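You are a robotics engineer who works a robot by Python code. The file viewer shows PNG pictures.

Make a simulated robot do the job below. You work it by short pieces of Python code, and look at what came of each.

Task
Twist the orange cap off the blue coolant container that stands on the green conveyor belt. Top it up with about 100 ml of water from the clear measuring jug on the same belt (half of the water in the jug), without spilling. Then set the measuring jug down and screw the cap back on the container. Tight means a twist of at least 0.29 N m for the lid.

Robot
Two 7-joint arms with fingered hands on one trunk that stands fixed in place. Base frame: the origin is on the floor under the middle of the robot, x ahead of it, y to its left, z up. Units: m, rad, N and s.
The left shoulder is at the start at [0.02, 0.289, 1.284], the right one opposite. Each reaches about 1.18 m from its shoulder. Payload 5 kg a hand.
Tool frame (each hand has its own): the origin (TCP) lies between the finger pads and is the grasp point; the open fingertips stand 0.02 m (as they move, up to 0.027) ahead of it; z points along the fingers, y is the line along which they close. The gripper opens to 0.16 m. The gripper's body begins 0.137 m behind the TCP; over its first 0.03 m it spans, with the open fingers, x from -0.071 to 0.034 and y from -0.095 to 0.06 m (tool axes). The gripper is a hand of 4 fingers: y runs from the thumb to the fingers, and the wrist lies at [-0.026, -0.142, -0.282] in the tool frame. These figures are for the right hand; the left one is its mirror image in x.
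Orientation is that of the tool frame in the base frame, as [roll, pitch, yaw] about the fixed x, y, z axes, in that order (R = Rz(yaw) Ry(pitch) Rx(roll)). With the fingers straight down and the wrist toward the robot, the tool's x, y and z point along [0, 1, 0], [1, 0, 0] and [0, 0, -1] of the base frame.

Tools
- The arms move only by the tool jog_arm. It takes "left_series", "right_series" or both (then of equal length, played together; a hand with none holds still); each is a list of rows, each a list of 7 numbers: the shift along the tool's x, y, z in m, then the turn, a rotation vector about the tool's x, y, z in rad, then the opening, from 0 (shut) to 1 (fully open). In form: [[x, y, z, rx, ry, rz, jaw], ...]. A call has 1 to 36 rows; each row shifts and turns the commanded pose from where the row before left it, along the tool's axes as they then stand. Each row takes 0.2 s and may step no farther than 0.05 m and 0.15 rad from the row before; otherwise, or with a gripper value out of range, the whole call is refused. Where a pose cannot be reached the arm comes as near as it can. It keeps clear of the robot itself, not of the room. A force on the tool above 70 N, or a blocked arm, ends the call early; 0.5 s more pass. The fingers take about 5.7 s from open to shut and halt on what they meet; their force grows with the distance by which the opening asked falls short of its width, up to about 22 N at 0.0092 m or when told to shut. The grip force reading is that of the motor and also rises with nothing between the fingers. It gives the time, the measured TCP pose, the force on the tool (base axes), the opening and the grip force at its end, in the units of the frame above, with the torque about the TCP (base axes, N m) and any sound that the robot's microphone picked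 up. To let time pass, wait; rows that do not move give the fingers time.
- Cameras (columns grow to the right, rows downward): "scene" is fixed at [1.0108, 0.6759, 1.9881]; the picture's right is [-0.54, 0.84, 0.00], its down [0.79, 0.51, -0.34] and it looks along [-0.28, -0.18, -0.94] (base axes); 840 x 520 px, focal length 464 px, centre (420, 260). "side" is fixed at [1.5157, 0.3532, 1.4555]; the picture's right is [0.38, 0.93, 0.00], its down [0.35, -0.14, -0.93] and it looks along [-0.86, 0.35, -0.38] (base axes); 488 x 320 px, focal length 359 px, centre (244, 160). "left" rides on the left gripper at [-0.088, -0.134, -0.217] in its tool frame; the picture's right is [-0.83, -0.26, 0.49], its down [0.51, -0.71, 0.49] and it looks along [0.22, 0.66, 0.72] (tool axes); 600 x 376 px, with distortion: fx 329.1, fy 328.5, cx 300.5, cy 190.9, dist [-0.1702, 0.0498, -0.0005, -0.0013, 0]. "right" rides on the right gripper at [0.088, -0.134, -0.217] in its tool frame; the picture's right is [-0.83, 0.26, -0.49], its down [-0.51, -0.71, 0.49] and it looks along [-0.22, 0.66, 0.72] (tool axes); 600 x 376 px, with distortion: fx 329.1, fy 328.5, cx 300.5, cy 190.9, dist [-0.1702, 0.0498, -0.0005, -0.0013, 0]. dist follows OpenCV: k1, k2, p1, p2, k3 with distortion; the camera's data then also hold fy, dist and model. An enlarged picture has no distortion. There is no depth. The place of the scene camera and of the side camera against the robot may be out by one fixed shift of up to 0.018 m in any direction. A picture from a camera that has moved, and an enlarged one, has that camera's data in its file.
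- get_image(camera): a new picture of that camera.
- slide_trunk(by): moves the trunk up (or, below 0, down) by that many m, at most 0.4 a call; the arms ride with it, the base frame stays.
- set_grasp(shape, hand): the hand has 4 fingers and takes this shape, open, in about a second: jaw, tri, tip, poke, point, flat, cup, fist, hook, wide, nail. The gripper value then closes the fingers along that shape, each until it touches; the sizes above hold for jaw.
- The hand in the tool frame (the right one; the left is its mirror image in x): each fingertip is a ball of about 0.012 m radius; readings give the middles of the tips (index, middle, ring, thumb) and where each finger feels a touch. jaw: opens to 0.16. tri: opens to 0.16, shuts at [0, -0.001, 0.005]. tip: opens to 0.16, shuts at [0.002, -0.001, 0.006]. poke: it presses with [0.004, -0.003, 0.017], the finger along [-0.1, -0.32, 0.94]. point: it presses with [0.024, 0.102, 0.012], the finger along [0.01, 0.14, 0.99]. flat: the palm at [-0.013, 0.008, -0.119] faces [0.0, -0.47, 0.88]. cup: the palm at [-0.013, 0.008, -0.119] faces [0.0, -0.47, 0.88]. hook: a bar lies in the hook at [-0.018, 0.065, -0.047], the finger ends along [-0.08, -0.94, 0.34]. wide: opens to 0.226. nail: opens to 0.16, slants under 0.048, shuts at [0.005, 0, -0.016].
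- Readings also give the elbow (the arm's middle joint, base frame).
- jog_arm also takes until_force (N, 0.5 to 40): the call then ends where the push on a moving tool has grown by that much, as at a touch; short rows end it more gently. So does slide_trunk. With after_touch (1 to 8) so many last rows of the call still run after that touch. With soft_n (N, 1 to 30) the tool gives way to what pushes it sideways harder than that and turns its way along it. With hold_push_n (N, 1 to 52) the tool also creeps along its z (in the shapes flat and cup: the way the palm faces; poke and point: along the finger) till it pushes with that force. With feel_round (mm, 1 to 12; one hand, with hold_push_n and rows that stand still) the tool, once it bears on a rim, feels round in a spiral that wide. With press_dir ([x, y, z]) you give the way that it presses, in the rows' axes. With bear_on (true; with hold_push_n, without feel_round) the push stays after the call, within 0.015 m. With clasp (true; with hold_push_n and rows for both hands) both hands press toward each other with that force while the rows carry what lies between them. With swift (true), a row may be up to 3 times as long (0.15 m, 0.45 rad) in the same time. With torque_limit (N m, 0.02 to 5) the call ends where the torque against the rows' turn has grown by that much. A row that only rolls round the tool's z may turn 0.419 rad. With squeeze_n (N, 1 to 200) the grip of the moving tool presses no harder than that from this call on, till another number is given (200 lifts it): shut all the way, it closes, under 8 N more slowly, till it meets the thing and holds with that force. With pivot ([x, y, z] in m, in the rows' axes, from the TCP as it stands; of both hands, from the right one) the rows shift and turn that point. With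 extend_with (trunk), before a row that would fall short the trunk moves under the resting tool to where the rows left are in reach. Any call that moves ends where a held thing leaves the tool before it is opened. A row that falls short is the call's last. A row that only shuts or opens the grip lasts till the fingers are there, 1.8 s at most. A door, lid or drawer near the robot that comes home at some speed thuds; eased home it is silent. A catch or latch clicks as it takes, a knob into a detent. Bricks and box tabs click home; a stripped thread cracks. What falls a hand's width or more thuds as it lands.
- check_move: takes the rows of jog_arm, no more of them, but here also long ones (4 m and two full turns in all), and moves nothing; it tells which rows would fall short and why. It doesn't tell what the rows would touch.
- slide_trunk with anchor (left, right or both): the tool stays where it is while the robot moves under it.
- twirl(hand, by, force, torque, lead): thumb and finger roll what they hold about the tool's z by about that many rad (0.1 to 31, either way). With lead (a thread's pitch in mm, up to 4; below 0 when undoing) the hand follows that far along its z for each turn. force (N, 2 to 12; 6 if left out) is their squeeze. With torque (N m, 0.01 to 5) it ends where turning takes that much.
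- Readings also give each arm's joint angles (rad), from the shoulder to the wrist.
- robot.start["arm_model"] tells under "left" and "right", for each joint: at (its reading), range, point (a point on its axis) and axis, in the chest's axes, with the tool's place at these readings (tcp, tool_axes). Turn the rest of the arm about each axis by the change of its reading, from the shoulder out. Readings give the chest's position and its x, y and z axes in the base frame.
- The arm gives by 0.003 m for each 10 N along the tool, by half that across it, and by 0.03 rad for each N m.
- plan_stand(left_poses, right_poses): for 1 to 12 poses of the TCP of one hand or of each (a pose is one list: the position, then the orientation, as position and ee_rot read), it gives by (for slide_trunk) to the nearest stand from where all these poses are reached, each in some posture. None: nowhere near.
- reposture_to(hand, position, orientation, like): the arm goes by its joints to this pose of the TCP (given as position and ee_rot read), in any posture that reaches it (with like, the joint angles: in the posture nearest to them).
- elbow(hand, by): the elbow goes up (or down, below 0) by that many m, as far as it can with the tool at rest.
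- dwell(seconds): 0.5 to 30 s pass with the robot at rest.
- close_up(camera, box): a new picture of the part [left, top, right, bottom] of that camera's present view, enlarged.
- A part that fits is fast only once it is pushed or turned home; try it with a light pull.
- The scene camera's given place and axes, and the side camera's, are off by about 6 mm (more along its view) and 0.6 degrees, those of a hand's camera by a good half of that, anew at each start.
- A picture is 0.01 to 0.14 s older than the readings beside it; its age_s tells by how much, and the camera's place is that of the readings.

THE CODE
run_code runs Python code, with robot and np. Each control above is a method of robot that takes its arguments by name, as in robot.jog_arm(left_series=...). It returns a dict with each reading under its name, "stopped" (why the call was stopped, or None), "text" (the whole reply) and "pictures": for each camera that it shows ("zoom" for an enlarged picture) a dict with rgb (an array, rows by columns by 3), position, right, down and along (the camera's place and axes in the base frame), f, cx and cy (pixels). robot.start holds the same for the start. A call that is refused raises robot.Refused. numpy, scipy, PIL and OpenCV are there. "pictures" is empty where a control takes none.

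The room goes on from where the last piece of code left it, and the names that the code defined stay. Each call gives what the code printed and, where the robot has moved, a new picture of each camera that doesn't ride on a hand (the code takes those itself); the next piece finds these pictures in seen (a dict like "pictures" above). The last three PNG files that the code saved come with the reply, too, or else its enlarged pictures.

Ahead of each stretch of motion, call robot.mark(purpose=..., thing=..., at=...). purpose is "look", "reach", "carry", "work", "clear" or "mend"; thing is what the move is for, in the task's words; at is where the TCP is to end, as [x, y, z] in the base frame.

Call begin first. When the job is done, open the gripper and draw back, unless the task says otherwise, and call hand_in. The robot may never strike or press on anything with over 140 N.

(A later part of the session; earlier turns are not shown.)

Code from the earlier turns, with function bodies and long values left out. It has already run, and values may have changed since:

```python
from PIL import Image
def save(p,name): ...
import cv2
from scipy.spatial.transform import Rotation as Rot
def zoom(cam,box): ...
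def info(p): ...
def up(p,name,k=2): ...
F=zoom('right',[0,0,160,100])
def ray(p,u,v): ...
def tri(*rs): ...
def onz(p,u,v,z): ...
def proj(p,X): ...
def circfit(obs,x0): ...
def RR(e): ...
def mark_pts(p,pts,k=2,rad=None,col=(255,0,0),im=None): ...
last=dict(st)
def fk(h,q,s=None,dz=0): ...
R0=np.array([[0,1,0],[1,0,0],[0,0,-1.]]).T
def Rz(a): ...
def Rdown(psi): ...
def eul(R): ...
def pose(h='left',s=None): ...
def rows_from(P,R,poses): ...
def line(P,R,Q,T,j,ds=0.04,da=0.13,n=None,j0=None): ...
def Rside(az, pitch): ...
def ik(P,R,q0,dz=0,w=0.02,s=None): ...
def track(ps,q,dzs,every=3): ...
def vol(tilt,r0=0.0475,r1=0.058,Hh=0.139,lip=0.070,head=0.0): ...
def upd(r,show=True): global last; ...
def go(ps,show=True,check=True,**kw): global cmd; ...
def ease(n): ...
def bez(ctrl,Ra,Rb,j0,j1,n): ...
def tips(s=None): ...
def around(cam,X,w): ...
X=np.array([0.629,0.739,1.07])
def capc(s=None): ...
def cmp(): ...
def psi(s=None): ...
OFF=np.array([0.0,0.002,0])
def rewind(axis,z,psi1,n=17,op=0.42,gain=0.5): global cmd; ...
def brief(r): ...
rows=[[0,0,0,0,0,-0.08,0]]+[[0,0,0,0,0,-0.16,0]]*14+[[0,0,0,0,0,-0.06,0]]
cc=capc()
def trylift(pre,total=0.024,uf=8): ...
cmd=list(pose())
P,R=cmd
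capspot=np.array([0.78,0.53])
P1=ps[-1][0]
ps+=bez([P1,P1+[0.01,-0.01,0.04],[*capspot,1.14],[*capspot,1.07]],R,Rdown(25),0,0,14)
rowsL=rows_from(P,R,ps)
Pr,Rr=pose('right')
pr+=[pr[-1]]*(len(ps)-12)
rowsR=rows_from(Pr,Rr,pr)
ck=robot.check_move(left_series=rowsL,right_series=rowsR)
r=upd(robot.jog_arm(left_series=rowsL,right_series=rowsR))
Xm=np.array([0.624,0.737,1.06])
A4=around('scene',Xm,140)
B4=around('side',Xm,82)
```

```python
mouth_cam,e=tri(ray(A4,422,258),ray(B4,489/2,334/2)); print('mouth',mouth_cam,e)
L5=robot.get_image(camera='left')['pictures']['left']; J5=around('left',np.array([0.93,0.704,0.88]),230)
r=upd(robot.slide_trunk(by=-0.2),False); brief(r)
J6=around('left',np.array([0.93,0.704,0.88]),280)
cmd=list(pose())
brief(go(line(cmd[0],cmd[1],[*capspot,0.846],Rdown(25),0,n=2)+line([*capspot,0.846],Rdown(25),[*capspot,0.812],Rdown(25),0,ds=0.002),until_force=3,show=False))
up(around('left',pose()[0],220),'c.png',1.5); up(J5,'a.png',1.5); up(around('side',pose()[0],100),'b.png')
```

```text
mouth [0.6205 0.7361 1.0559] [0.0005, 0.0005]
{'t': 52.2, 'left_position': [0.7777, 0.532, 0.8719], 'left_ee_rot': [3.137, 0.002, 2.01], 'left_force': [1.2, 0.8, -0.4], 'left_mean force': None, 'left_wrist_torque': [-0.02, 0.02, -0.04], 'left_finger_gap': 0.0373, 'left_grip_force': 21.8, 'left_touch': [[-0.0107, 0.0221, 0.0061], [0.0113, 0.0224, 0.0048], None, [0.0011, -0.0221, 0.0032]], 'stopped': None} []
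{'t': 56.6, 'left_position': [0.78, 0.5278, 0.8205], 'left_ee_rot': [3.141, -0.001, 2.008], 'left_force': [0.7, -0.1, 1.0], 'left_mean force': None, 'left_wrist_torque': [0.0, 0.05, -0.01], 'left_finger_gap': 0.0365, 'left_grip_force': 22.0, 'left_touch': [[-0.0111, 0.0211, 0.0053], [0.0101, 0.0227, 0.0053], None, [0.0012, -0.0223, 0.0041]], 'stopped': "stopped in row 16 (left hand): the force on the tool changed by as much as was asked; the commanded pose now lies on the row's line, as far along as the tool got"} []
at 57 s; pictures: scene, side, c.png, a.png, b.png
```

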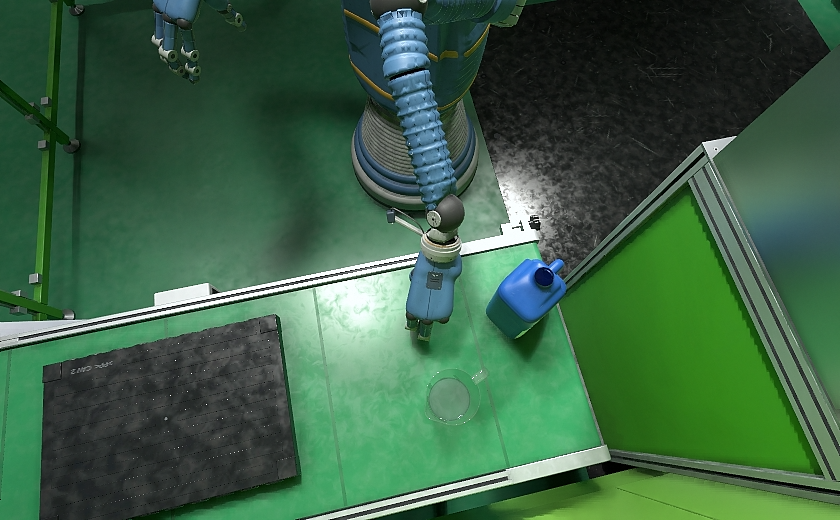

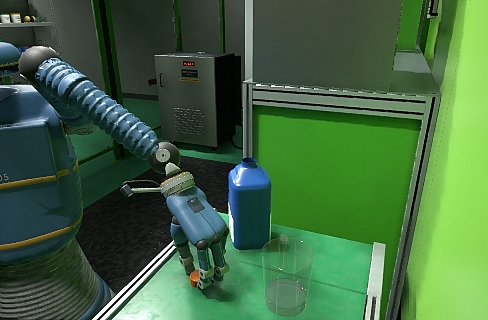

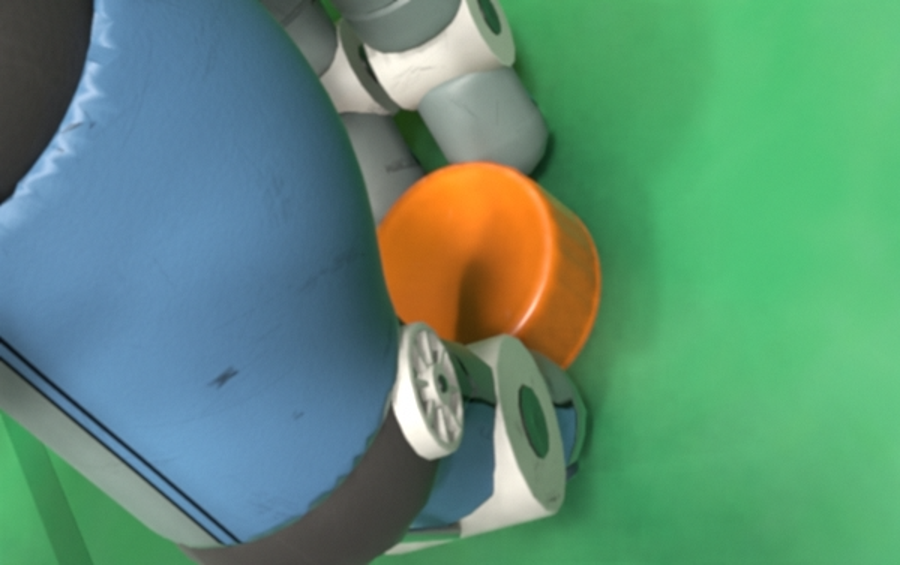

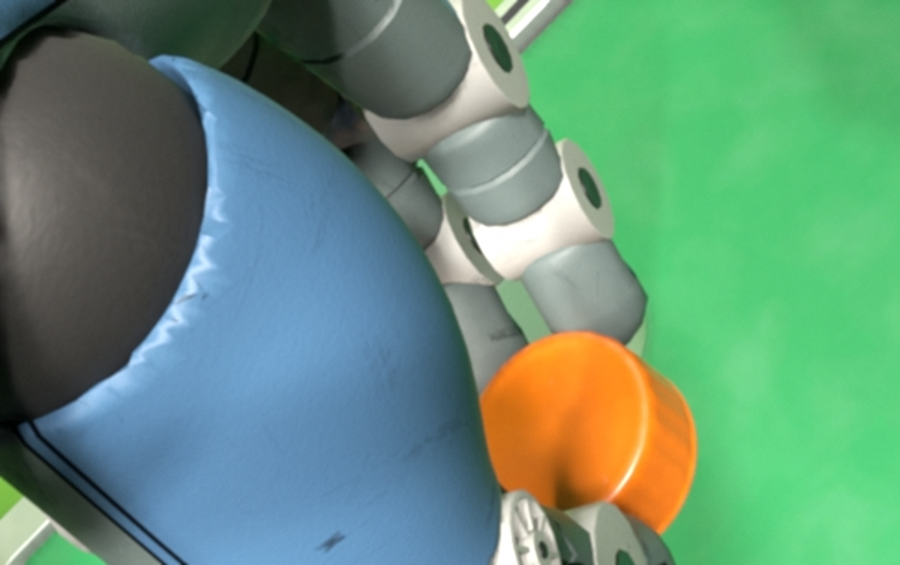

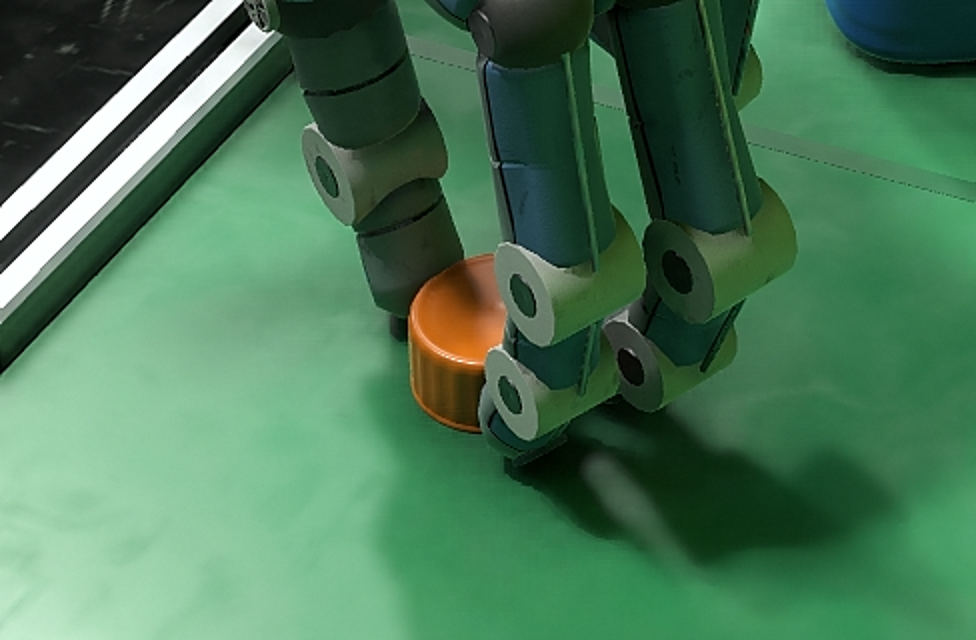

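```python
Pcap,Rcap=pose(); cmd=[Pcap,Rcap]
robot.mark(purpose='clear',thing='orange cap',at=[0.785,0.528,0.89])
brief(go([(Pcap,Rcap,0.42),(Pcap+[0,0,0.006],Rcap,0.45),(Pcap+[0,0,0.022],Rcap,0.48),(Pcap+[0.001,0,0.045],Rcap,0.51),(Pcap+[0.004,0,0.07],Rcap,0.54)],show=False))
Xc=np.array([0.7815,0.5285,0.8226])
up(around('side',Xc,82),'b.png'); up(J6,'a.png',1.5)
# clearance model
def handpts(g=0.08):
    s=[((0.026,-0.142,-0.282),0.047),((0.026,-0.095,-0.222),0.05)]
    for t in np.linspace(0,1,6):
        for x in (0.0,0.026,0.052): s.append(((x,-0.07+0.10*t,-0.195+0.06*t),0.03 if t<0.8 else 0.022))
    for x in (-0.011,0.019,0.048):
        for a,b in (((0.04,-0.124),(g+0.022,-0.066)),((g+0.022,-0.066),(g+0.02,-0.02)),((g+0.02,-0.02),(g+0.012,0.005))):
            for t in (0,.5,1): s.append(((x,a[0]+(b[0]-a[0])*t,a[1]+(b[1]-a[1])*t),0.016))
    s+=[((0,-g-0.013,0.003),0.013),((0,-g-0.015,-0.028),0.017),((0,-0.09,-0.08),0.02),((-0.088,-0.134,-0.217),0.025)]
    return np.array([a for a,b in s]),np.array([b for a,b in s])
neck=np.array([0.631,0.7365]); ca=np.radians(-15)
cp_=[]
for u in np.arange(-0.085,0.086,0.005):
    for v in np.arange(-0.055,0.056,0.005):
        rr=np.hypot(u,v); top=1.057 if rr<0.022 else max(1.0,1.045-(rr-0.022)*0.6)
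        if u<0 and abs(v)<0.011: top=max(top,1.035)
        for z in ([top] if (abs(u)<0.083 and abs(v)<0.053) else np.arange(0.8,top,0.005)):
            cp_.append([neck[0]+u*np.cos(ca)-v*np.sin(ca),neck[1]+u*np.sin(ca)+v*np.cos(ca),z])
from scipy.spatial import cKDTree
CT=cKDTree(np.array(cp_))
def clear(P,R,tree=CT,g=0.08):
    h,r=handpts(g); d=tree.query(P+h@R.T)[0]-r; return d.min()
for az in (-20,-15,-10,-5,0):
    print(az,[(pt,round(clear(np.array([0.928,0.704,0.884]),Rside(az,pt)),3)) for pt in (30,35,40,45,50,55)])
```

```text
{'t': 59.2, 'left_position': [0.7849, 0.5294, 0.8909], 'left_ee_rot': [3.14, -0.002, 2.008], 'left_force': [-0.3, -0.3, 0.4], 'left_mean force': None, 'left_wrist_torque': [0.0, 0.0, 0.0], 'left_finger_gap': 0.0842, 'left_grip_force': 0.0, 'left_touch': None, 'stopped': None} []
-20 [(30, np.float64(-0.046)), (35, np.float64(-0.044)), (40, np.float64(-0.033)), (45, np.float64(-0.016)), (50, np.float64(0.002)), (55, np.float64(0.021))]
-15 [(30, np.float64(-0.044)), (35, np.float64(-0.036)), (40, np.float64(-0.025)), (45, np.float64(-0.008)), (50, np.float64(0.011)), (55, np.float64(0.027))]
-10 [(30, np.float64(-0.031)), (35, np.float64(-0.025)), (40, np.float64(-0.014)), (45, np.float64(0.003)), (50, np.float64(0.02)), (55, np.float64(0.034))]
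-5 [(30, np.float64(-0.012)), (35, np.float64(-0.007)), (40, np.float64(0.001)), (45, np.float64(0.015)), (50, np.float64(0.03)), (55, np.float64(0.042))]
0 [(30, np.float64(0.008)), (35, np.float64(0.012)), (40, np.float64(0.018)), (45, np.float64(0.03)), (50, np.float64(0.04)), (55, np.float64(0.051))]
at 59 s; pictures: scene, side, b.png, a.png
```

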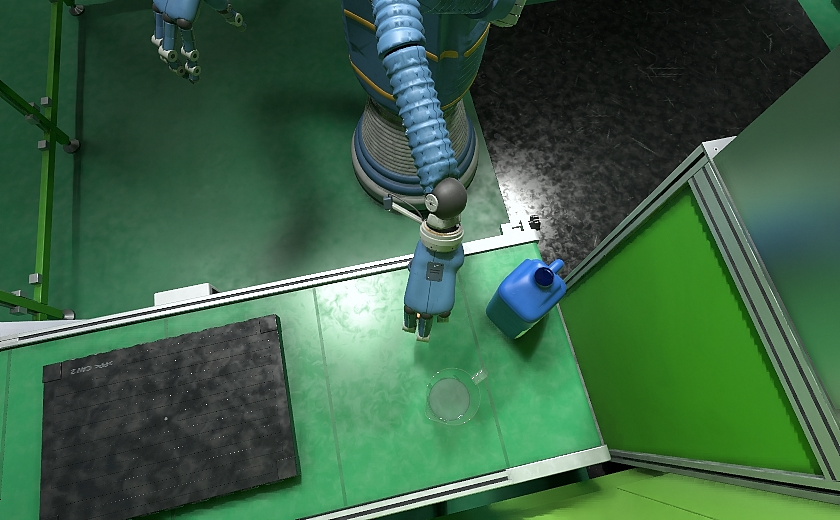

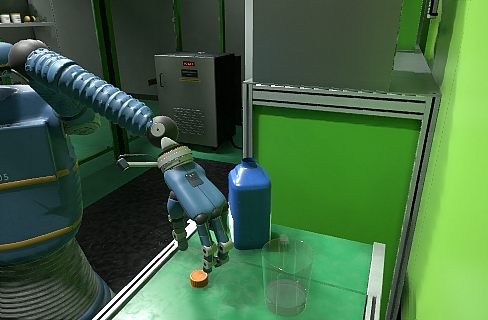

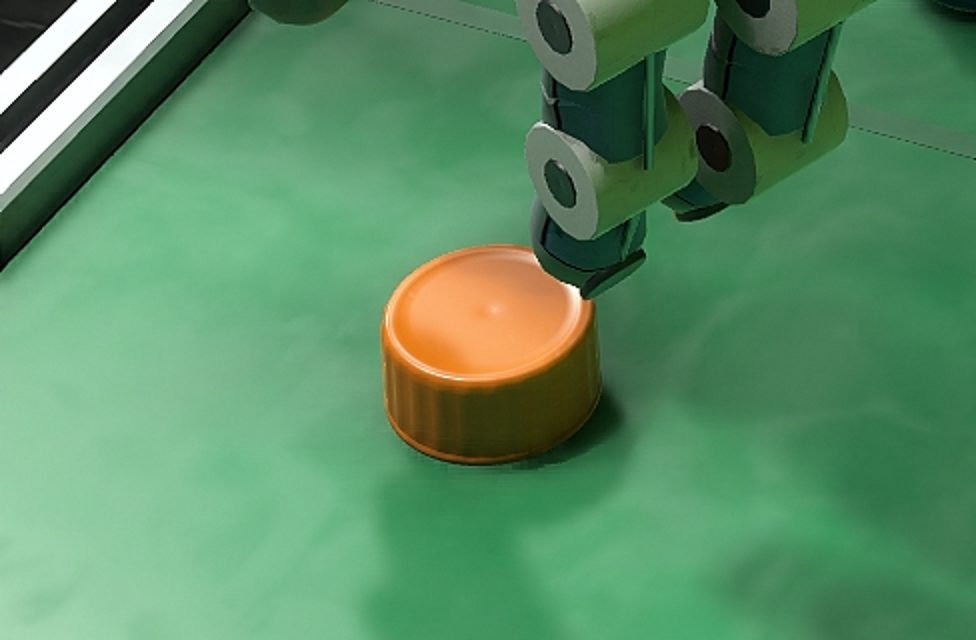

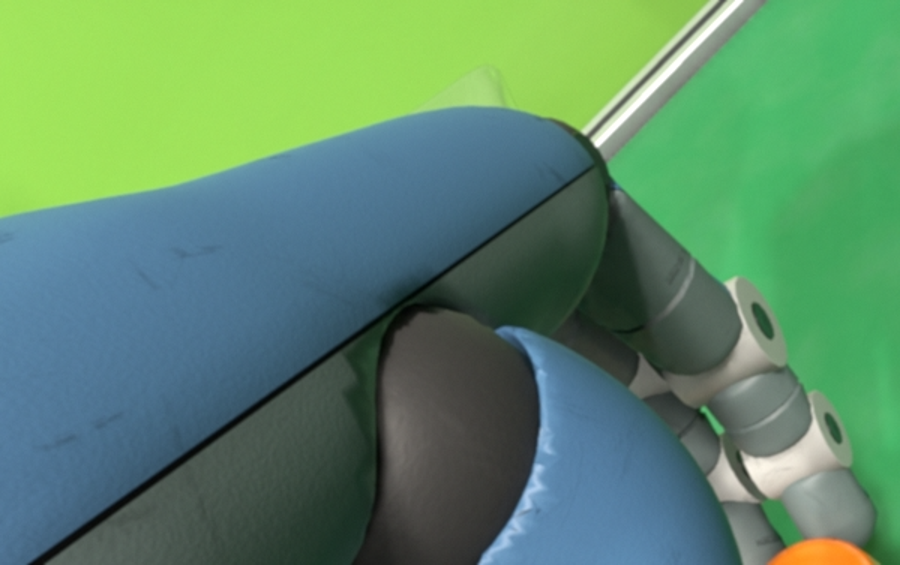

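```python
def Ry(a): return Rot.from_rotvec([0,np.radians(a),0]).as_matrix()
jc=np.array([0.931,0.704,0.80]); Rg=Rside(-7,48); Pg=np.array([0.931,0.704,0.889])
Rj0=Rz(-20.3); lipJ=np.array([0.0705,0,0.145])
lipT=Rg.T@(jc+Rj0@lipJ-Pg); RjT=Rg.T@Rj0; print('lipT',lipT,'clear',clear(Pg,Rg))
def jugpose(lip,phi,t,roll=0):
    T=Rz(phi)@Ry(t)@Rz(roll)@RjT.T; return np.array(lip)-T@lipT,T
P,R=pose(); q=np.array(last['left_joint angles'])
pre=Pg+np.array([-0.035,0.004,0.10])
ps=bez([P,P+[0.02,0,0.12],pre+[-0.01,-0.03,0.09],pre],R,Rg,1,1,16)
# jug points
jp=np.array([[ (0.049+0.0105*z/0.145)*np.cos(a),(0.049+0.0105*z/0.145)*np.sin(a),z] for z in np.linspace(0,0.145,15) for a in np.linspace(0,2*np.pi,48)]+[[0.0705,0,0.145]]+[[-x,y,0.135] for x in np.linspace(.06,.096,6) for y in (-.01,.01)]+[[-0.097,y,z] for z in np.linspace(.03,.13,12) for y in (-.01,.01)])
JT=cKDTree(jc+jp@Rj0.T)
print([(round(clear(a,b),3),round(clear(a,b,JT),3)) for a,b,_ in ps+line(pre,Rg,Pg,Rg,1,n=5)].__repr__().replace('np.float64',''))
print(robot.check_move(left_series=rows_from(P,R,ps+line(pre,Rg,Pg,Rg,1)))['text'])
ps2=ps+line(pre,Rg,Pg,Rg,1); qg=track(ps2,q,[0]*len(ps2),6)
mouth=np.array([0.631,0.7365,1.057])
for phi in (-20,-35,-50):
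    print('phi',phi)
    Pa,Ra=jugpose(mouth+[0,0,.07],phi,45)
    pp=line(Pg+[0,0,.2],Rg,Pa,Ra,0)+[(*jugpose(mouth+[0,0,.015],phi,t),0) for t in (55,60,65,70,75)]
    track(pp,qg,[.2]*len(pp),3)
```

```text
lipT [-0.0885 -0.0162  0.0043] clear 0.024913537435627353
[((0.089), (0.041)), ((0.092), (0.039)), ((0.097), (0.035)), ((0.103), (0.032)), ((0.108), (0.027)), ((0.113), (0.027)), ((0.117), (0.036)), ((0.119), (0.045)), ((0.116), (0.051)), ((0.109), (0.052)), ((0.099), (0.049)), ((0.085), (0.045)), ((0.071), (0.042)), ((0.058), (0.039)), ((0.048), (0.036)), ((0.045), (0.035)), ((0.034), (0.025)), ((0.027), (0.018)), ((0.023), (0.017)), ((0.022), (0.019)), ((0.025), (0.016))]
left hand would fall short: row 10, 11, 12, 13, 14, 15 (row 10: joint 7 at its end (1 is at the shoulder); short by 0.024 m and 0.105 rad; another posture of the arm reaches the last pose; with extend_with the robot looks for a place from which the rows are in reach)
left fingertips at the last pose, as now bent (base frame): [[0.954, 0.756, 0.893], [0.931, 0.759, 0.874], [0.839, 0.704, 0.923], [0.927, 0.646, 0.885]]
0 [0.786 0.529 0.895] [ 2.23 -0.22 -0.8   1.55 -1.81  0.57  2.35] 0.0 0.0 elb [0.38 0.21 1.34] wr [0.64 0.49 1.18]
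6 [0.831 0.585 1.004] [ 2.27 -0.18 -0.9   1.46 -1.84  0.57  2.83] 0.0 0.0 elb [0.37 0.23 1.36] wr [0.64 0.53 1.25]
12 [0.892 0.697 1.01 ] [ 2.26  0.02 -0.76  1.39 -1.57  0.23  3.  ] 0.012 0.071 elb [0.38 0.32 1.35] wr [0.64 0.59 1.19]
18 [0.931 0.704 0.889] [ 2.17  0.31 -0.29  1.19 -1.35 -0.21  2.58] 0.0 0.0 elb [0.39 0.43 1.29] wr [0.71 0.59 1.08]
phi -20
0 [0.893 0.71  1.094] [ 2.24  0.32 -0.3   1.29 -1.35 -0.25  2.49] 0.0 0.0 elb [0.37 0.43 1.52] wr [0.68 0.59 1.3 ]
3 [0.777 0.729 1.108] [ 2.45  0.34 -0.33  1.52 -1.32 -0.4   2.24] 0.0 0.0 elb [0.31 0.44 1.58] wr [0.62 0.59 1.34]
6 [0.662 0.748 1.123] [ 2.6   0.32 -0.4   1.69 -1.3  -0.53  2.03] 0.0 0.0 elb [0.26 0.44 1.63] wr [0.56 0.59 1.38]
9 [0.547 0.767 1.137] [ 2.7   0.25 -0.51  1.85 -1.28 -0.6   1.85] 0.0 0.0 elb [0.23 0.41 1.66] wr [0.5  0.59 1.39]
12 [0.555 0.764 1.112] [ 2.49  0.21 -0.41  1.66 -1.17 -0.88  1.62] 0.0 0.0 elb [0.31 0.39 1.61] wr [0.59 0.55 1.35]
14 [0.563 0.761 1.126] [ 2.4   0.19 -0.37  1.55 -1.12 -1.03  1.47] 0.0 0.0 elb [0.34 0.38 1.59] wr [0.63 0.54 1.34]
phi -35
0 [0.894 0.712 1.094] [ 2.24  0.31 -0.32  1.29 -1.37 -0.21  2.5 ] 0.0 0.0 elb [0.37 0.43 1.52] wr [0.68 0.59 1.3 ]
3 [0.782 0.738 1.108] [ 2.44  0.34 -0.38  1.52 -1.4  -0.27  2.24] 0.0 0.0 elb [0.31 0.45 1.58] wr [0.6  0.61 1.34]
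6 [0.67  0.763 1.123] [ 2.61  0.34 -0.47  1.7  -1.42 -0.33  1.98] 0.0 0.0 elb [0.26 0.45 1.63] wr [0.53 0.62 1.37]
9 [0.558 0.788 1.137] [ 2.72  0.27 -0.61  1.86 -1.43 -0.33  1.76] 0.0 0.0 elb [0.22 0.42 1.66] wr [0.46 0.63 1.39]
12 [0.565 0.783 1.112] [ 2.52  0.17 -0.52  1.77 -1.34 -0.57  1.62] 0.0 0.0 elb [0.3  0.38 1.62] wr [0.54 0.57 1.35]
14 [0.572 0.778 1.126] [ 2.45  0.12 -0.48  1.7  -1.28 -0.72  1.49] 0.0 0.0 elb [0.32 0.36 1.61] wr [0.58 0.54 1.34]
phi -50
0 [0.895 0.714 1.094] [ 2.23  0.31 -0.34  1.29 -1.39 -0.17  2.53] 0.0 0.0 elb [0.37 0.43 1.52] wr [0.68 0.6  1.29]
3 [0.788 0.744 1.108] [ 2.41  0.31 -0.47  1.51 -1.5  -0.11  2.31] 0.0 0.0 elb [0.32 0.44 1.58] wr [0.6  0.63 1.33]
6 [0.681 0.775 1.123] [ 2.58  0.33 -0.57  1.68 -1.55 -0.09  1.99] 0.0 0.001 elb [0.27 0.45 1.62] wr [0.52 0.66 1.37]
9 [0.574 0.805 1.137] [ 2.68  0.27 -0.74  1.82 -1.59 -0.01  1.73] 0.0 0.001 elb [0.23 0.43 1.65] wr [0.44 0.67 1.39]
12 [0.579 0.798 1.112] [ 2.55  0.18 -0.6   1.83 -1.76 -0.33  1.82] 0.0 0.0 elb [0.29 0.39 1.63] wr [0.5  0.6  1.35]
14 [0.585 0.792 1.126] [ 2.48  0.09 -0.58  1.81 -1.63 -0.43  1.68] 0.0 0.0 elb [0.32 0.34 1.62] wr [0.53 0.56 1.34]
at 59 s; pictures: scene, side
```

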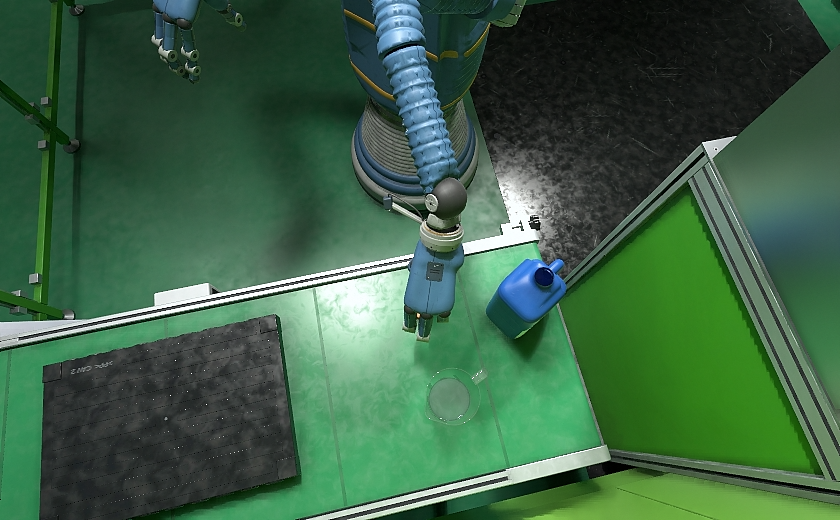

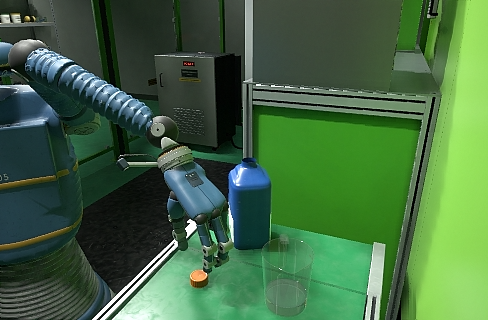

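```python
pre=Pg+np.array([-0.03,0.004,0.115])
qpre,e1,e2=ik(pre,Rg,np.array([2.25,0.42,-0.15,1.25,-1.35,-0.35,2.5])); print(qpre,e1,e2,fk('left',qpre)[2][3])
P,R=pose(); q=np.array(last['left_joint angles'])
off=P-fk('left',q)[0]; print('fk off',off)
Pm=np.array([0.81,0.545,1.04]); Rm=Rz(38)@Rot.from_rotvec([np.radians(-10),0,0]).as_matrix()@R0
print(Rm[:,2])
ps=bez([P,P+[0.003,0,0.08],Pm],R,Rm,1,1,8)
print(robot.check_move(left_series=rows_from(P,R,ps))['text'])
print([(float(round(clear(a,b),3)),float(round(clear(a,b,JT),3))) for a,b,_ in ps])
qm=track(ps,q,[0]*8,8)
for s in np.linspace(0,1,11):
    p,r,_=fk('left',qm+(qpre-qm)*s); print(p.round(3),r[:,2].round(2),round(clear(p,r),3),round(clear(p,r,JT),3))
```

```text
[ 2.4104  0.4372 -0.1363  1.2717 -1.3467 -0.3974  2.3174] 4.543521179649184e-05 0.0003049443822895695 [0.3147 0.4786 1.362 ]
fk off [ 0.0077  0.0022 -0.0078]
[ 0.1069 -0.1368 -0.9848]
every row is in reach
left fingertips at the last pose, as now bent (base frame): [[0.863, 0.566, 1.035], [0.845, 0.589, 1.031], [0.765, 0.585, 1.118], [0.766, 0.509, 1.035]]
[(0.091, 0.041), (0.098, 0.041), (0.11, 0.04), (0.124, 0.044), (0.137, 0.051), (0.138, 0.062), (0.141, 0.072), (0.142, 0.076)]
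0 [0.785 0.529 0.898] [ 2.24 -0.22 -0.8   1.55 -1.82  0.58  2.36] 0.0 0.0 elb [0.38 0.21 1.34] wr [0.64 0.49 1.18]
7 [0.81  0.545 1.04 ] [ 2.29 -0.21 -0.97  1.37 -1.98  0.81  2.82] 0.0 0.0 elb [0.37 0.22 1.36] wr [0.65 0.52 1.31]
[0.81  0.545 1.04 ] [ 0.11 -0.14 -0.98] 0.142 0.076
[0.841 0.559 1.033] [ 0.21 -0.16 -0.97] 0.162 0.062
[0.868 0.574 1.029] [ 0.3  -0.17 -0.94] 0.152 0.062
[0.89  0.59  1.028] [ 0.4  -0.17 -0.9 ] 0.142 0.071
[0.907 0.608 1.029] [ 0.48 -0.17 -0.86] 0.132 0.076
[0.919 0.628 1.029] [ 0.54 -0.16 -0.82] 0.122 0.066
[0.925 0.648 1.029] [ 0.6  -0.14 -0.79] 0.111 0.057
[0.926 0.668 1.026] [ 0.64 -0.11 -0.76] 0.099 0.05
[0.922 0.685 1.021] [ 0.66 -0.09 -0.75] 0.087 0.044
[0.913 0.699 1.013] [ 0.67 -0.08 -0.74] 0.074 0.04
[0.901 0.708 1.004] [ 0.66 -0.08 -0.74] 0.06 0.041
at 59 s; pictures: scene, side
```

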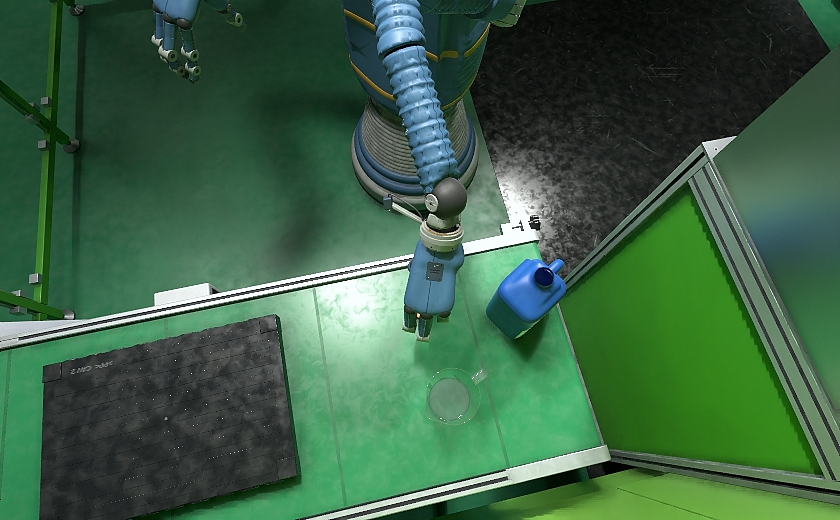

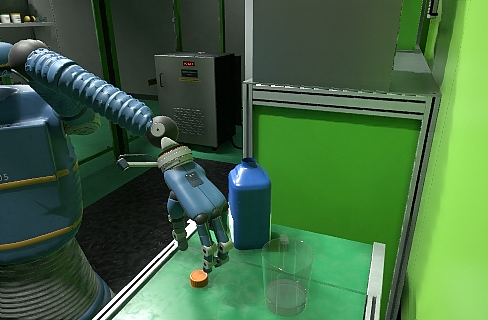

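```python
pre=Pg+np.array([-0.03,0.004,0.13])
qpre,e1,e2=ik(pre,Rg,qpre)
robot.mark(purpose='reach',thing='measuring jug',at=Pg.tolist())
cmd=list(pose()); P,R=cmd
Pm=np.array([0.81,0.545,1.05])
brief(go(bez([P,P+[0.003,0,0.08],Pm],R,Rm,0.54,0.8,8),show=False))
brief(upd(robot.set_grasp(shape='jaw',hand='left'),False))
upd(robot.reposture_to(hand='left',position=pre.tolist(),orientation=eul(Rg),like=qpre.tolist()))
Xj=np.array([0.915,0.704,0.95])
A5=around('scene',Xj,200);B5=around('side',Xj,180);C5=robot.get_image(camera='left')['pictures']['left']
Image.fromarray(mark_pts(A5,tips(),1,0.012)).save('a.png');Image.fromarray(mark_pts(B5,tips(),2,0.012)).save('b.png')
C5z=around('left',np.array([0.93,0.704,0.92]),320)
rim=np.array([[0.0595*np.cos(a),0.0595*np.sin(a),0.145] for a in np.linspace(0,2*np.pi,36)]+[lipJ])
Image.fromarray(mark_pts(C5z,jc+rim@Rj0.T,1.5)).save('c.png')
```

```text
{'t': 61.2, 'left_position': [0.8092, 0.5441, 1.0494], 'left_ee_rot': [-3.131, 0.173, 2.233], 'left_force': [0.2, -0.8, 0.7], 'left_mean force': None, 'left_wrist_torque': [-0.01, -0.01, 0.03], 'left_finger_gap': 0.1288, 'left_grip_force': 0.0, 'left_touch': None, 'stopped': None} []
{'t': 62.1, 'left_position': [0.8094, 0.5441, 1.0491], 'left_ee_rot': [-3.136, 0.174, 2.232], 'left_force': [0.0, -0.5, -0.4], 'left_mean force': None, 'left_wrist_torque': [0.01, 0.0, -0.01], 'left_finger_gap': 0.1564, 'left_grip_force': 0.1, 'left_touch': None, 'stopped': None} []
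t: 65.8
left_position: [0.902, 0.7077, 1.0196]
left_ee_rot: [-3.141, 0.734, 3.02]
left_force: [-1.1, 0.0, 0.1]
left_wrist_torque: [0.0, 0.01, 0.04]
left_finger_gap: 0.1521
left_grip_force: 0.0
left_shape: jaw
left_fingertips: [[-0.0112, 0.0895, 0.0058], [0.0196, 0.0915, 0.0061], [0.0487, 0.0928, 0.0004], [0.0007, -0.093, 0.0028]]
left_joint angles: [2.457, 0.419, -0.157, 1.302, -1.326, -0.4, 2.306]
left_elbow: [0.3008, 0.474, 1.3762]
trunk travel left (down, up): [-0.086, 0.604]
chest position: [0.0076, 0.0025, 1.0835] | stopped: None
at 67 s; pictures: scene, side, a.png, b.png, c.png
```

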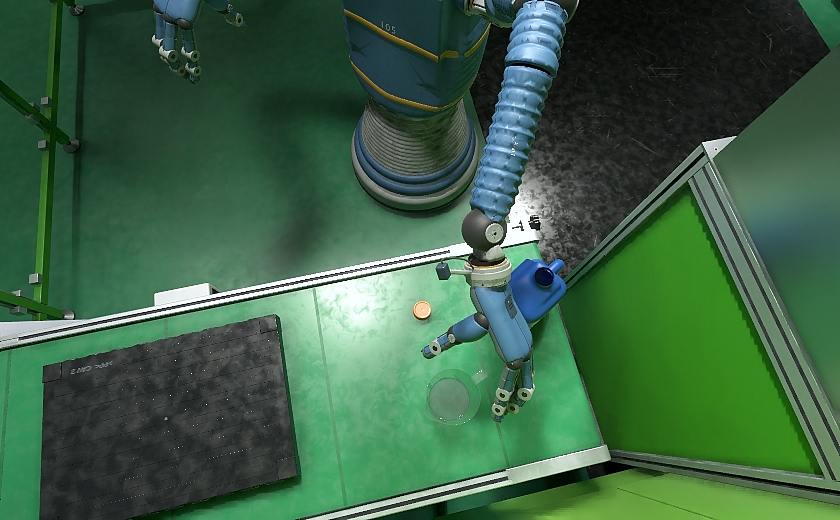

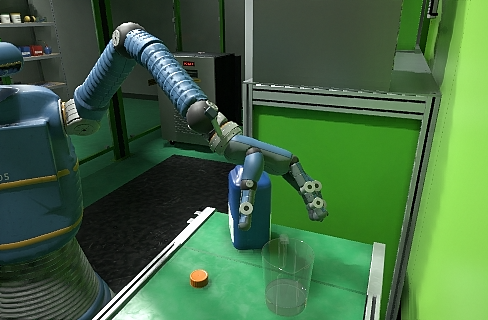

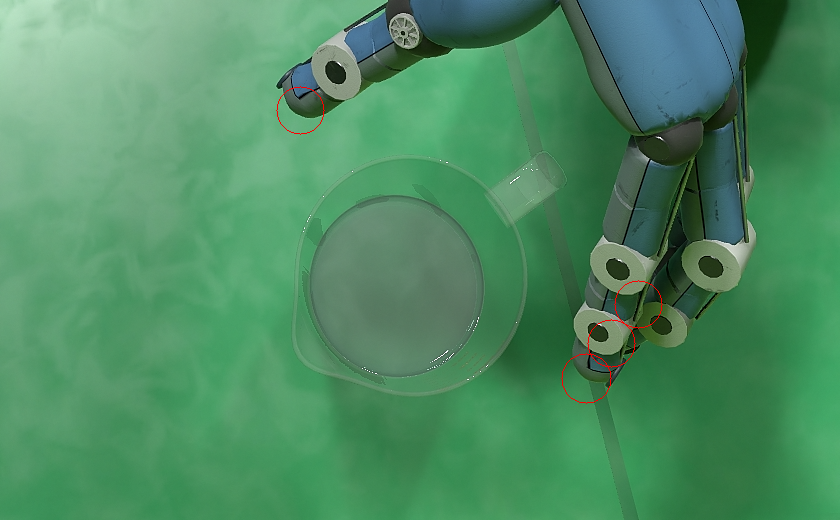

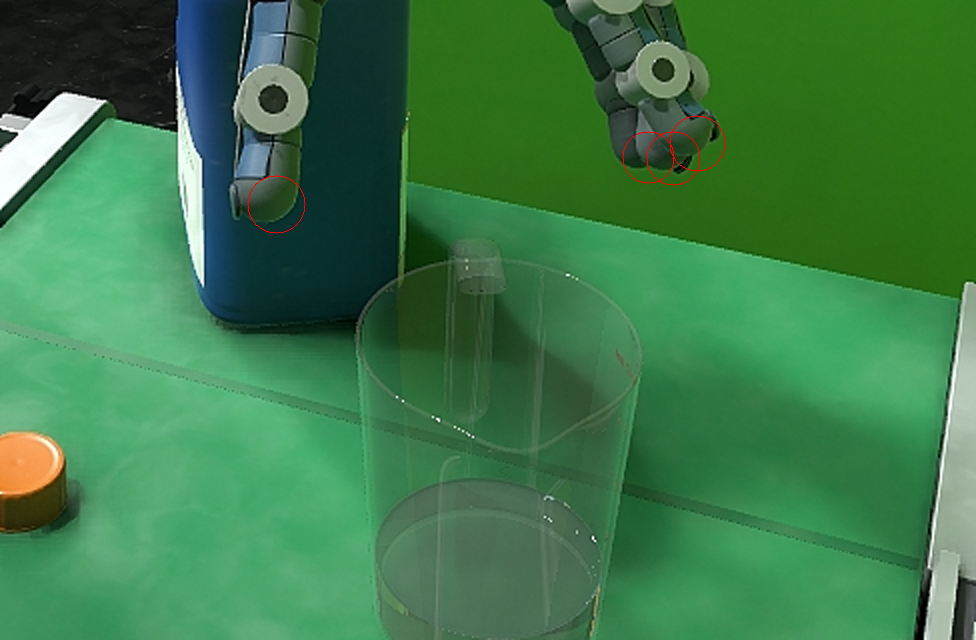

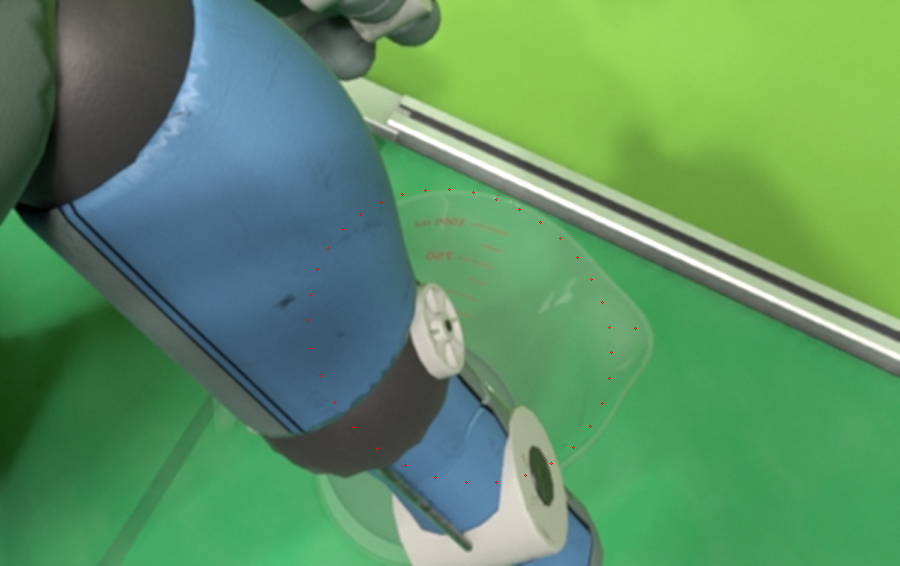

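```python
T=tips()
th,e=tri(ray(A5,306,95),ray(B5,267/2,195/2)); print(T[3]-th,e)
ix,e=tri(ray(A5,596,360),ray(B5,689/2,132/2)); print(T[0]-ix,e)
Ac=around('scene',Xc,140); 
def orange_top(p):
    im=np.asarray(p['rgb']).astype(int); m=(im[...,0]>im[...,1]+35)&(im[...,0]>im[...,2]+60); ys,xs=np.nonzero(m); return xs.min(),xs.max(),ys.min(),ys.max(),xs.mean(),ys.mean()
Bc=around('side',Xc,82); oa=orange_top(Ac); ob=orange_top(Bc); print(oa,ob)
capcam,e=tri(ray(Ac,oa[4],oa[5]),ray(Bc,(382+602)/4,(244+464)/4)); print('cap mid',capcam,e,'true',Pcap+Rcap@[0,0.0016,0])
print(robot.check_move(left_series=rows_from(*pose(),line(*pose(),Pg,Rg,1,ds=0.02)))['text'])
E0=zoom('side',[246,266,328,320]); 
def enh(p,name,k=2):
    im=np.asarray(p['rgb']).astype(float); lo,hi=np.percentile(im,[1,99.5],axis=(0,1)); im=np.clip((im-lo)/(hi-lo),0,1)*255
    Image.fromarray(cv2.resize(im.astype(np.uint8),None,fx=k,fy=k,interpolation=cv2.INTER_CUBIC)).save(name)
enh(E0,'b.png'); enh(F,'c.png',1.5); enh(around('left',np.array([0.95,0.704,0.92]),170),'a.png',1.5)
```

```text
[0.0076 0.0011 0.    ] [0.0004, 0.0004]
[ 0.0091 -0.0008 -0.0004] [0.0009, 0.0009]
(np.int64(379), np.int64(487), np.int64(194), np.int64(298), np.float64(431.0798319327731), np.float64(245.3848245180425)) (np.int64(191), np.int64(296), np.int64(123), np.int64(229), np.float64(238.56618221597125), np.float64(162.63869354586654))
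cap mid [0.7705 0.5285 0.8077] [0.0023, 0.0023] true [0.7814 0.5285 0.8205]
every row is in reach
left fingertips at the last pose, as now bent (base frame): [[0.953, 0.791, 0.891], [0.93, 0.797, 0.87], [0.905, 0.801, 0.855], [0.921, 0.612, 0.886]]
at 71 s; pictures: scene, side, b.png, c.png, a.png
```

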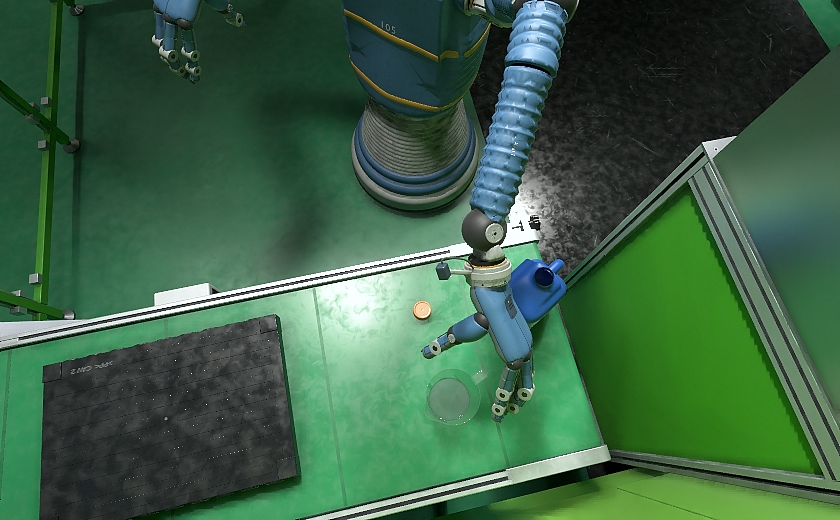

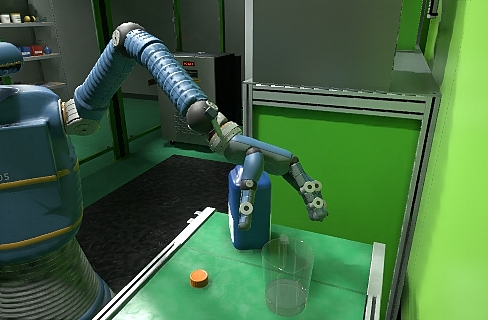

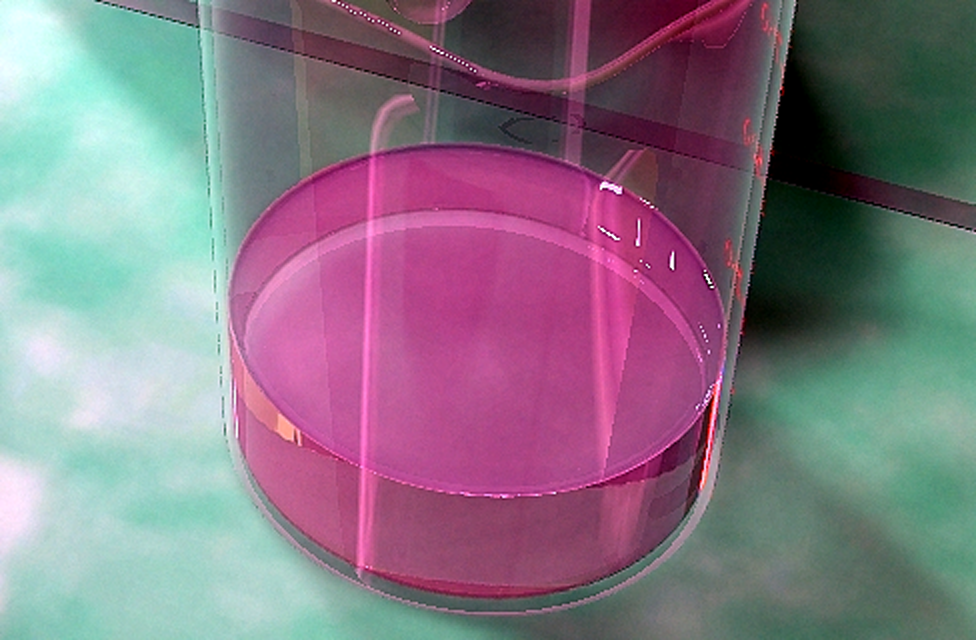

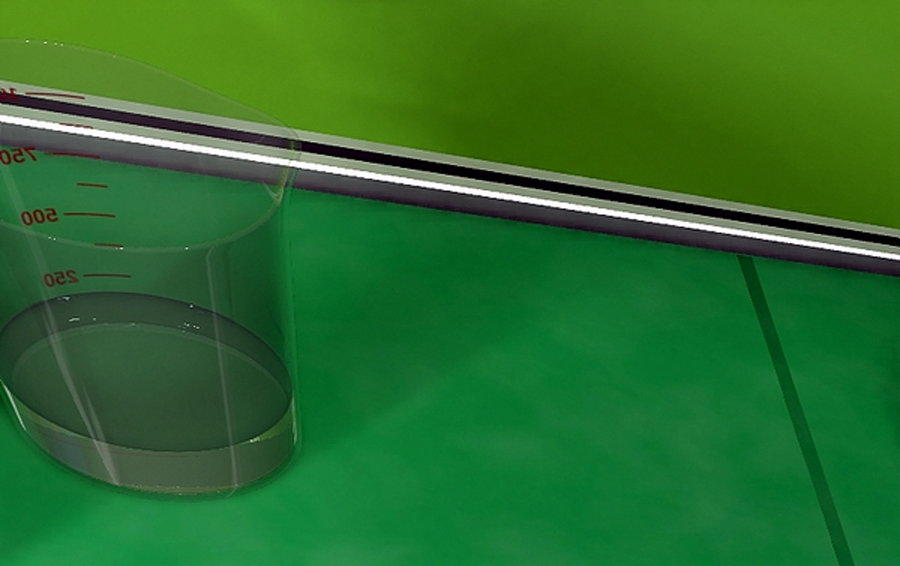

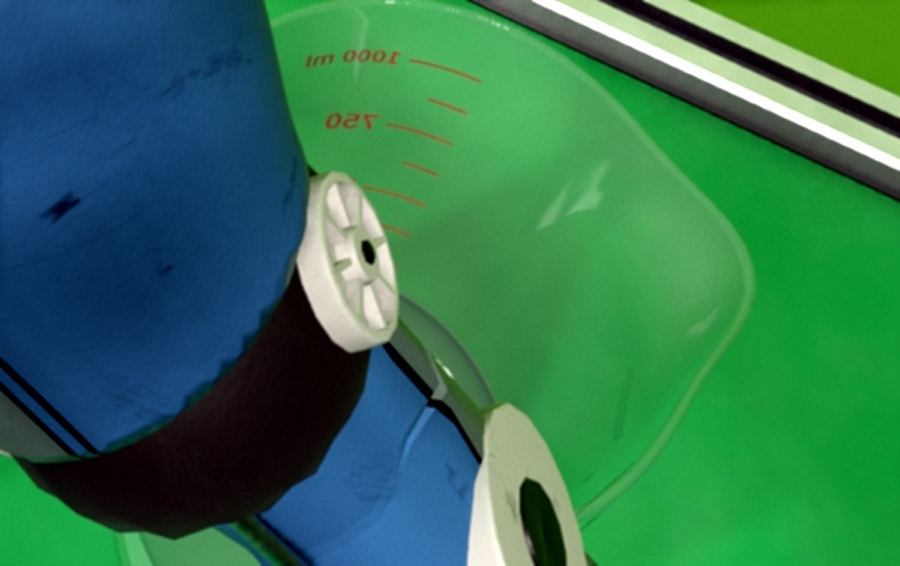

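```python
jc=np.array([0.932,0.704,0.80]); Pg=np.array([0.933,0.704,0.889])
cmd=list(pose())
robot.mark(purpose='reach',thing='measuring jug',at=Pg.tolist())
r=go(bez([cmd[0],Pg+[-0.005,0,0.035]],cmd[1],Rg,1,0.95,7))
A6=around('scene',np.array([0.83,0.68,0.97]),280);B6=around('side',np.array([0.83,0.68,0.97]),220)
save(A6,'a.png');up(B6,'b.png'); up(robot.get_image(camera='left')['pictures']['left'],'c.png',1.5)
```

```text
t: 72.7
left_position: [0.9284, 0.704, 0.9237]
left_ee_rot: [-3.14, 0.732, 3.02]
left_force: [0.1, -0.7, -0.5]
left_wrist_torque: [0.0, 0.0, 0.0]
left_finger_gap: 0.1476
left_grip_force: 0.0
left_shape: jaw
left_fingertips: [[-0.0112, 0.0895, 0.0058], [0.0205, 0.0892, 0.0057], [0.0477, 0.0895, 0.0005], [-0.0007, -0.0901, 0.0036]]
left_joint angles: [2.267, 0.346, -0.236, 1.246, -1.395, -0.267, 2.532]
left_elbow: [0.3617, 0.4487, 1.326]
left joints allow a turn about the tool's z of: [0.0, -0.873]
trunk travel left (down, up): [-0.086, 0.604]
chest position: [0.0071, 0.0013, 1.0831] | stopped: None
at 73 s; pictures: scene, side, a.png, b.png, c.png
```

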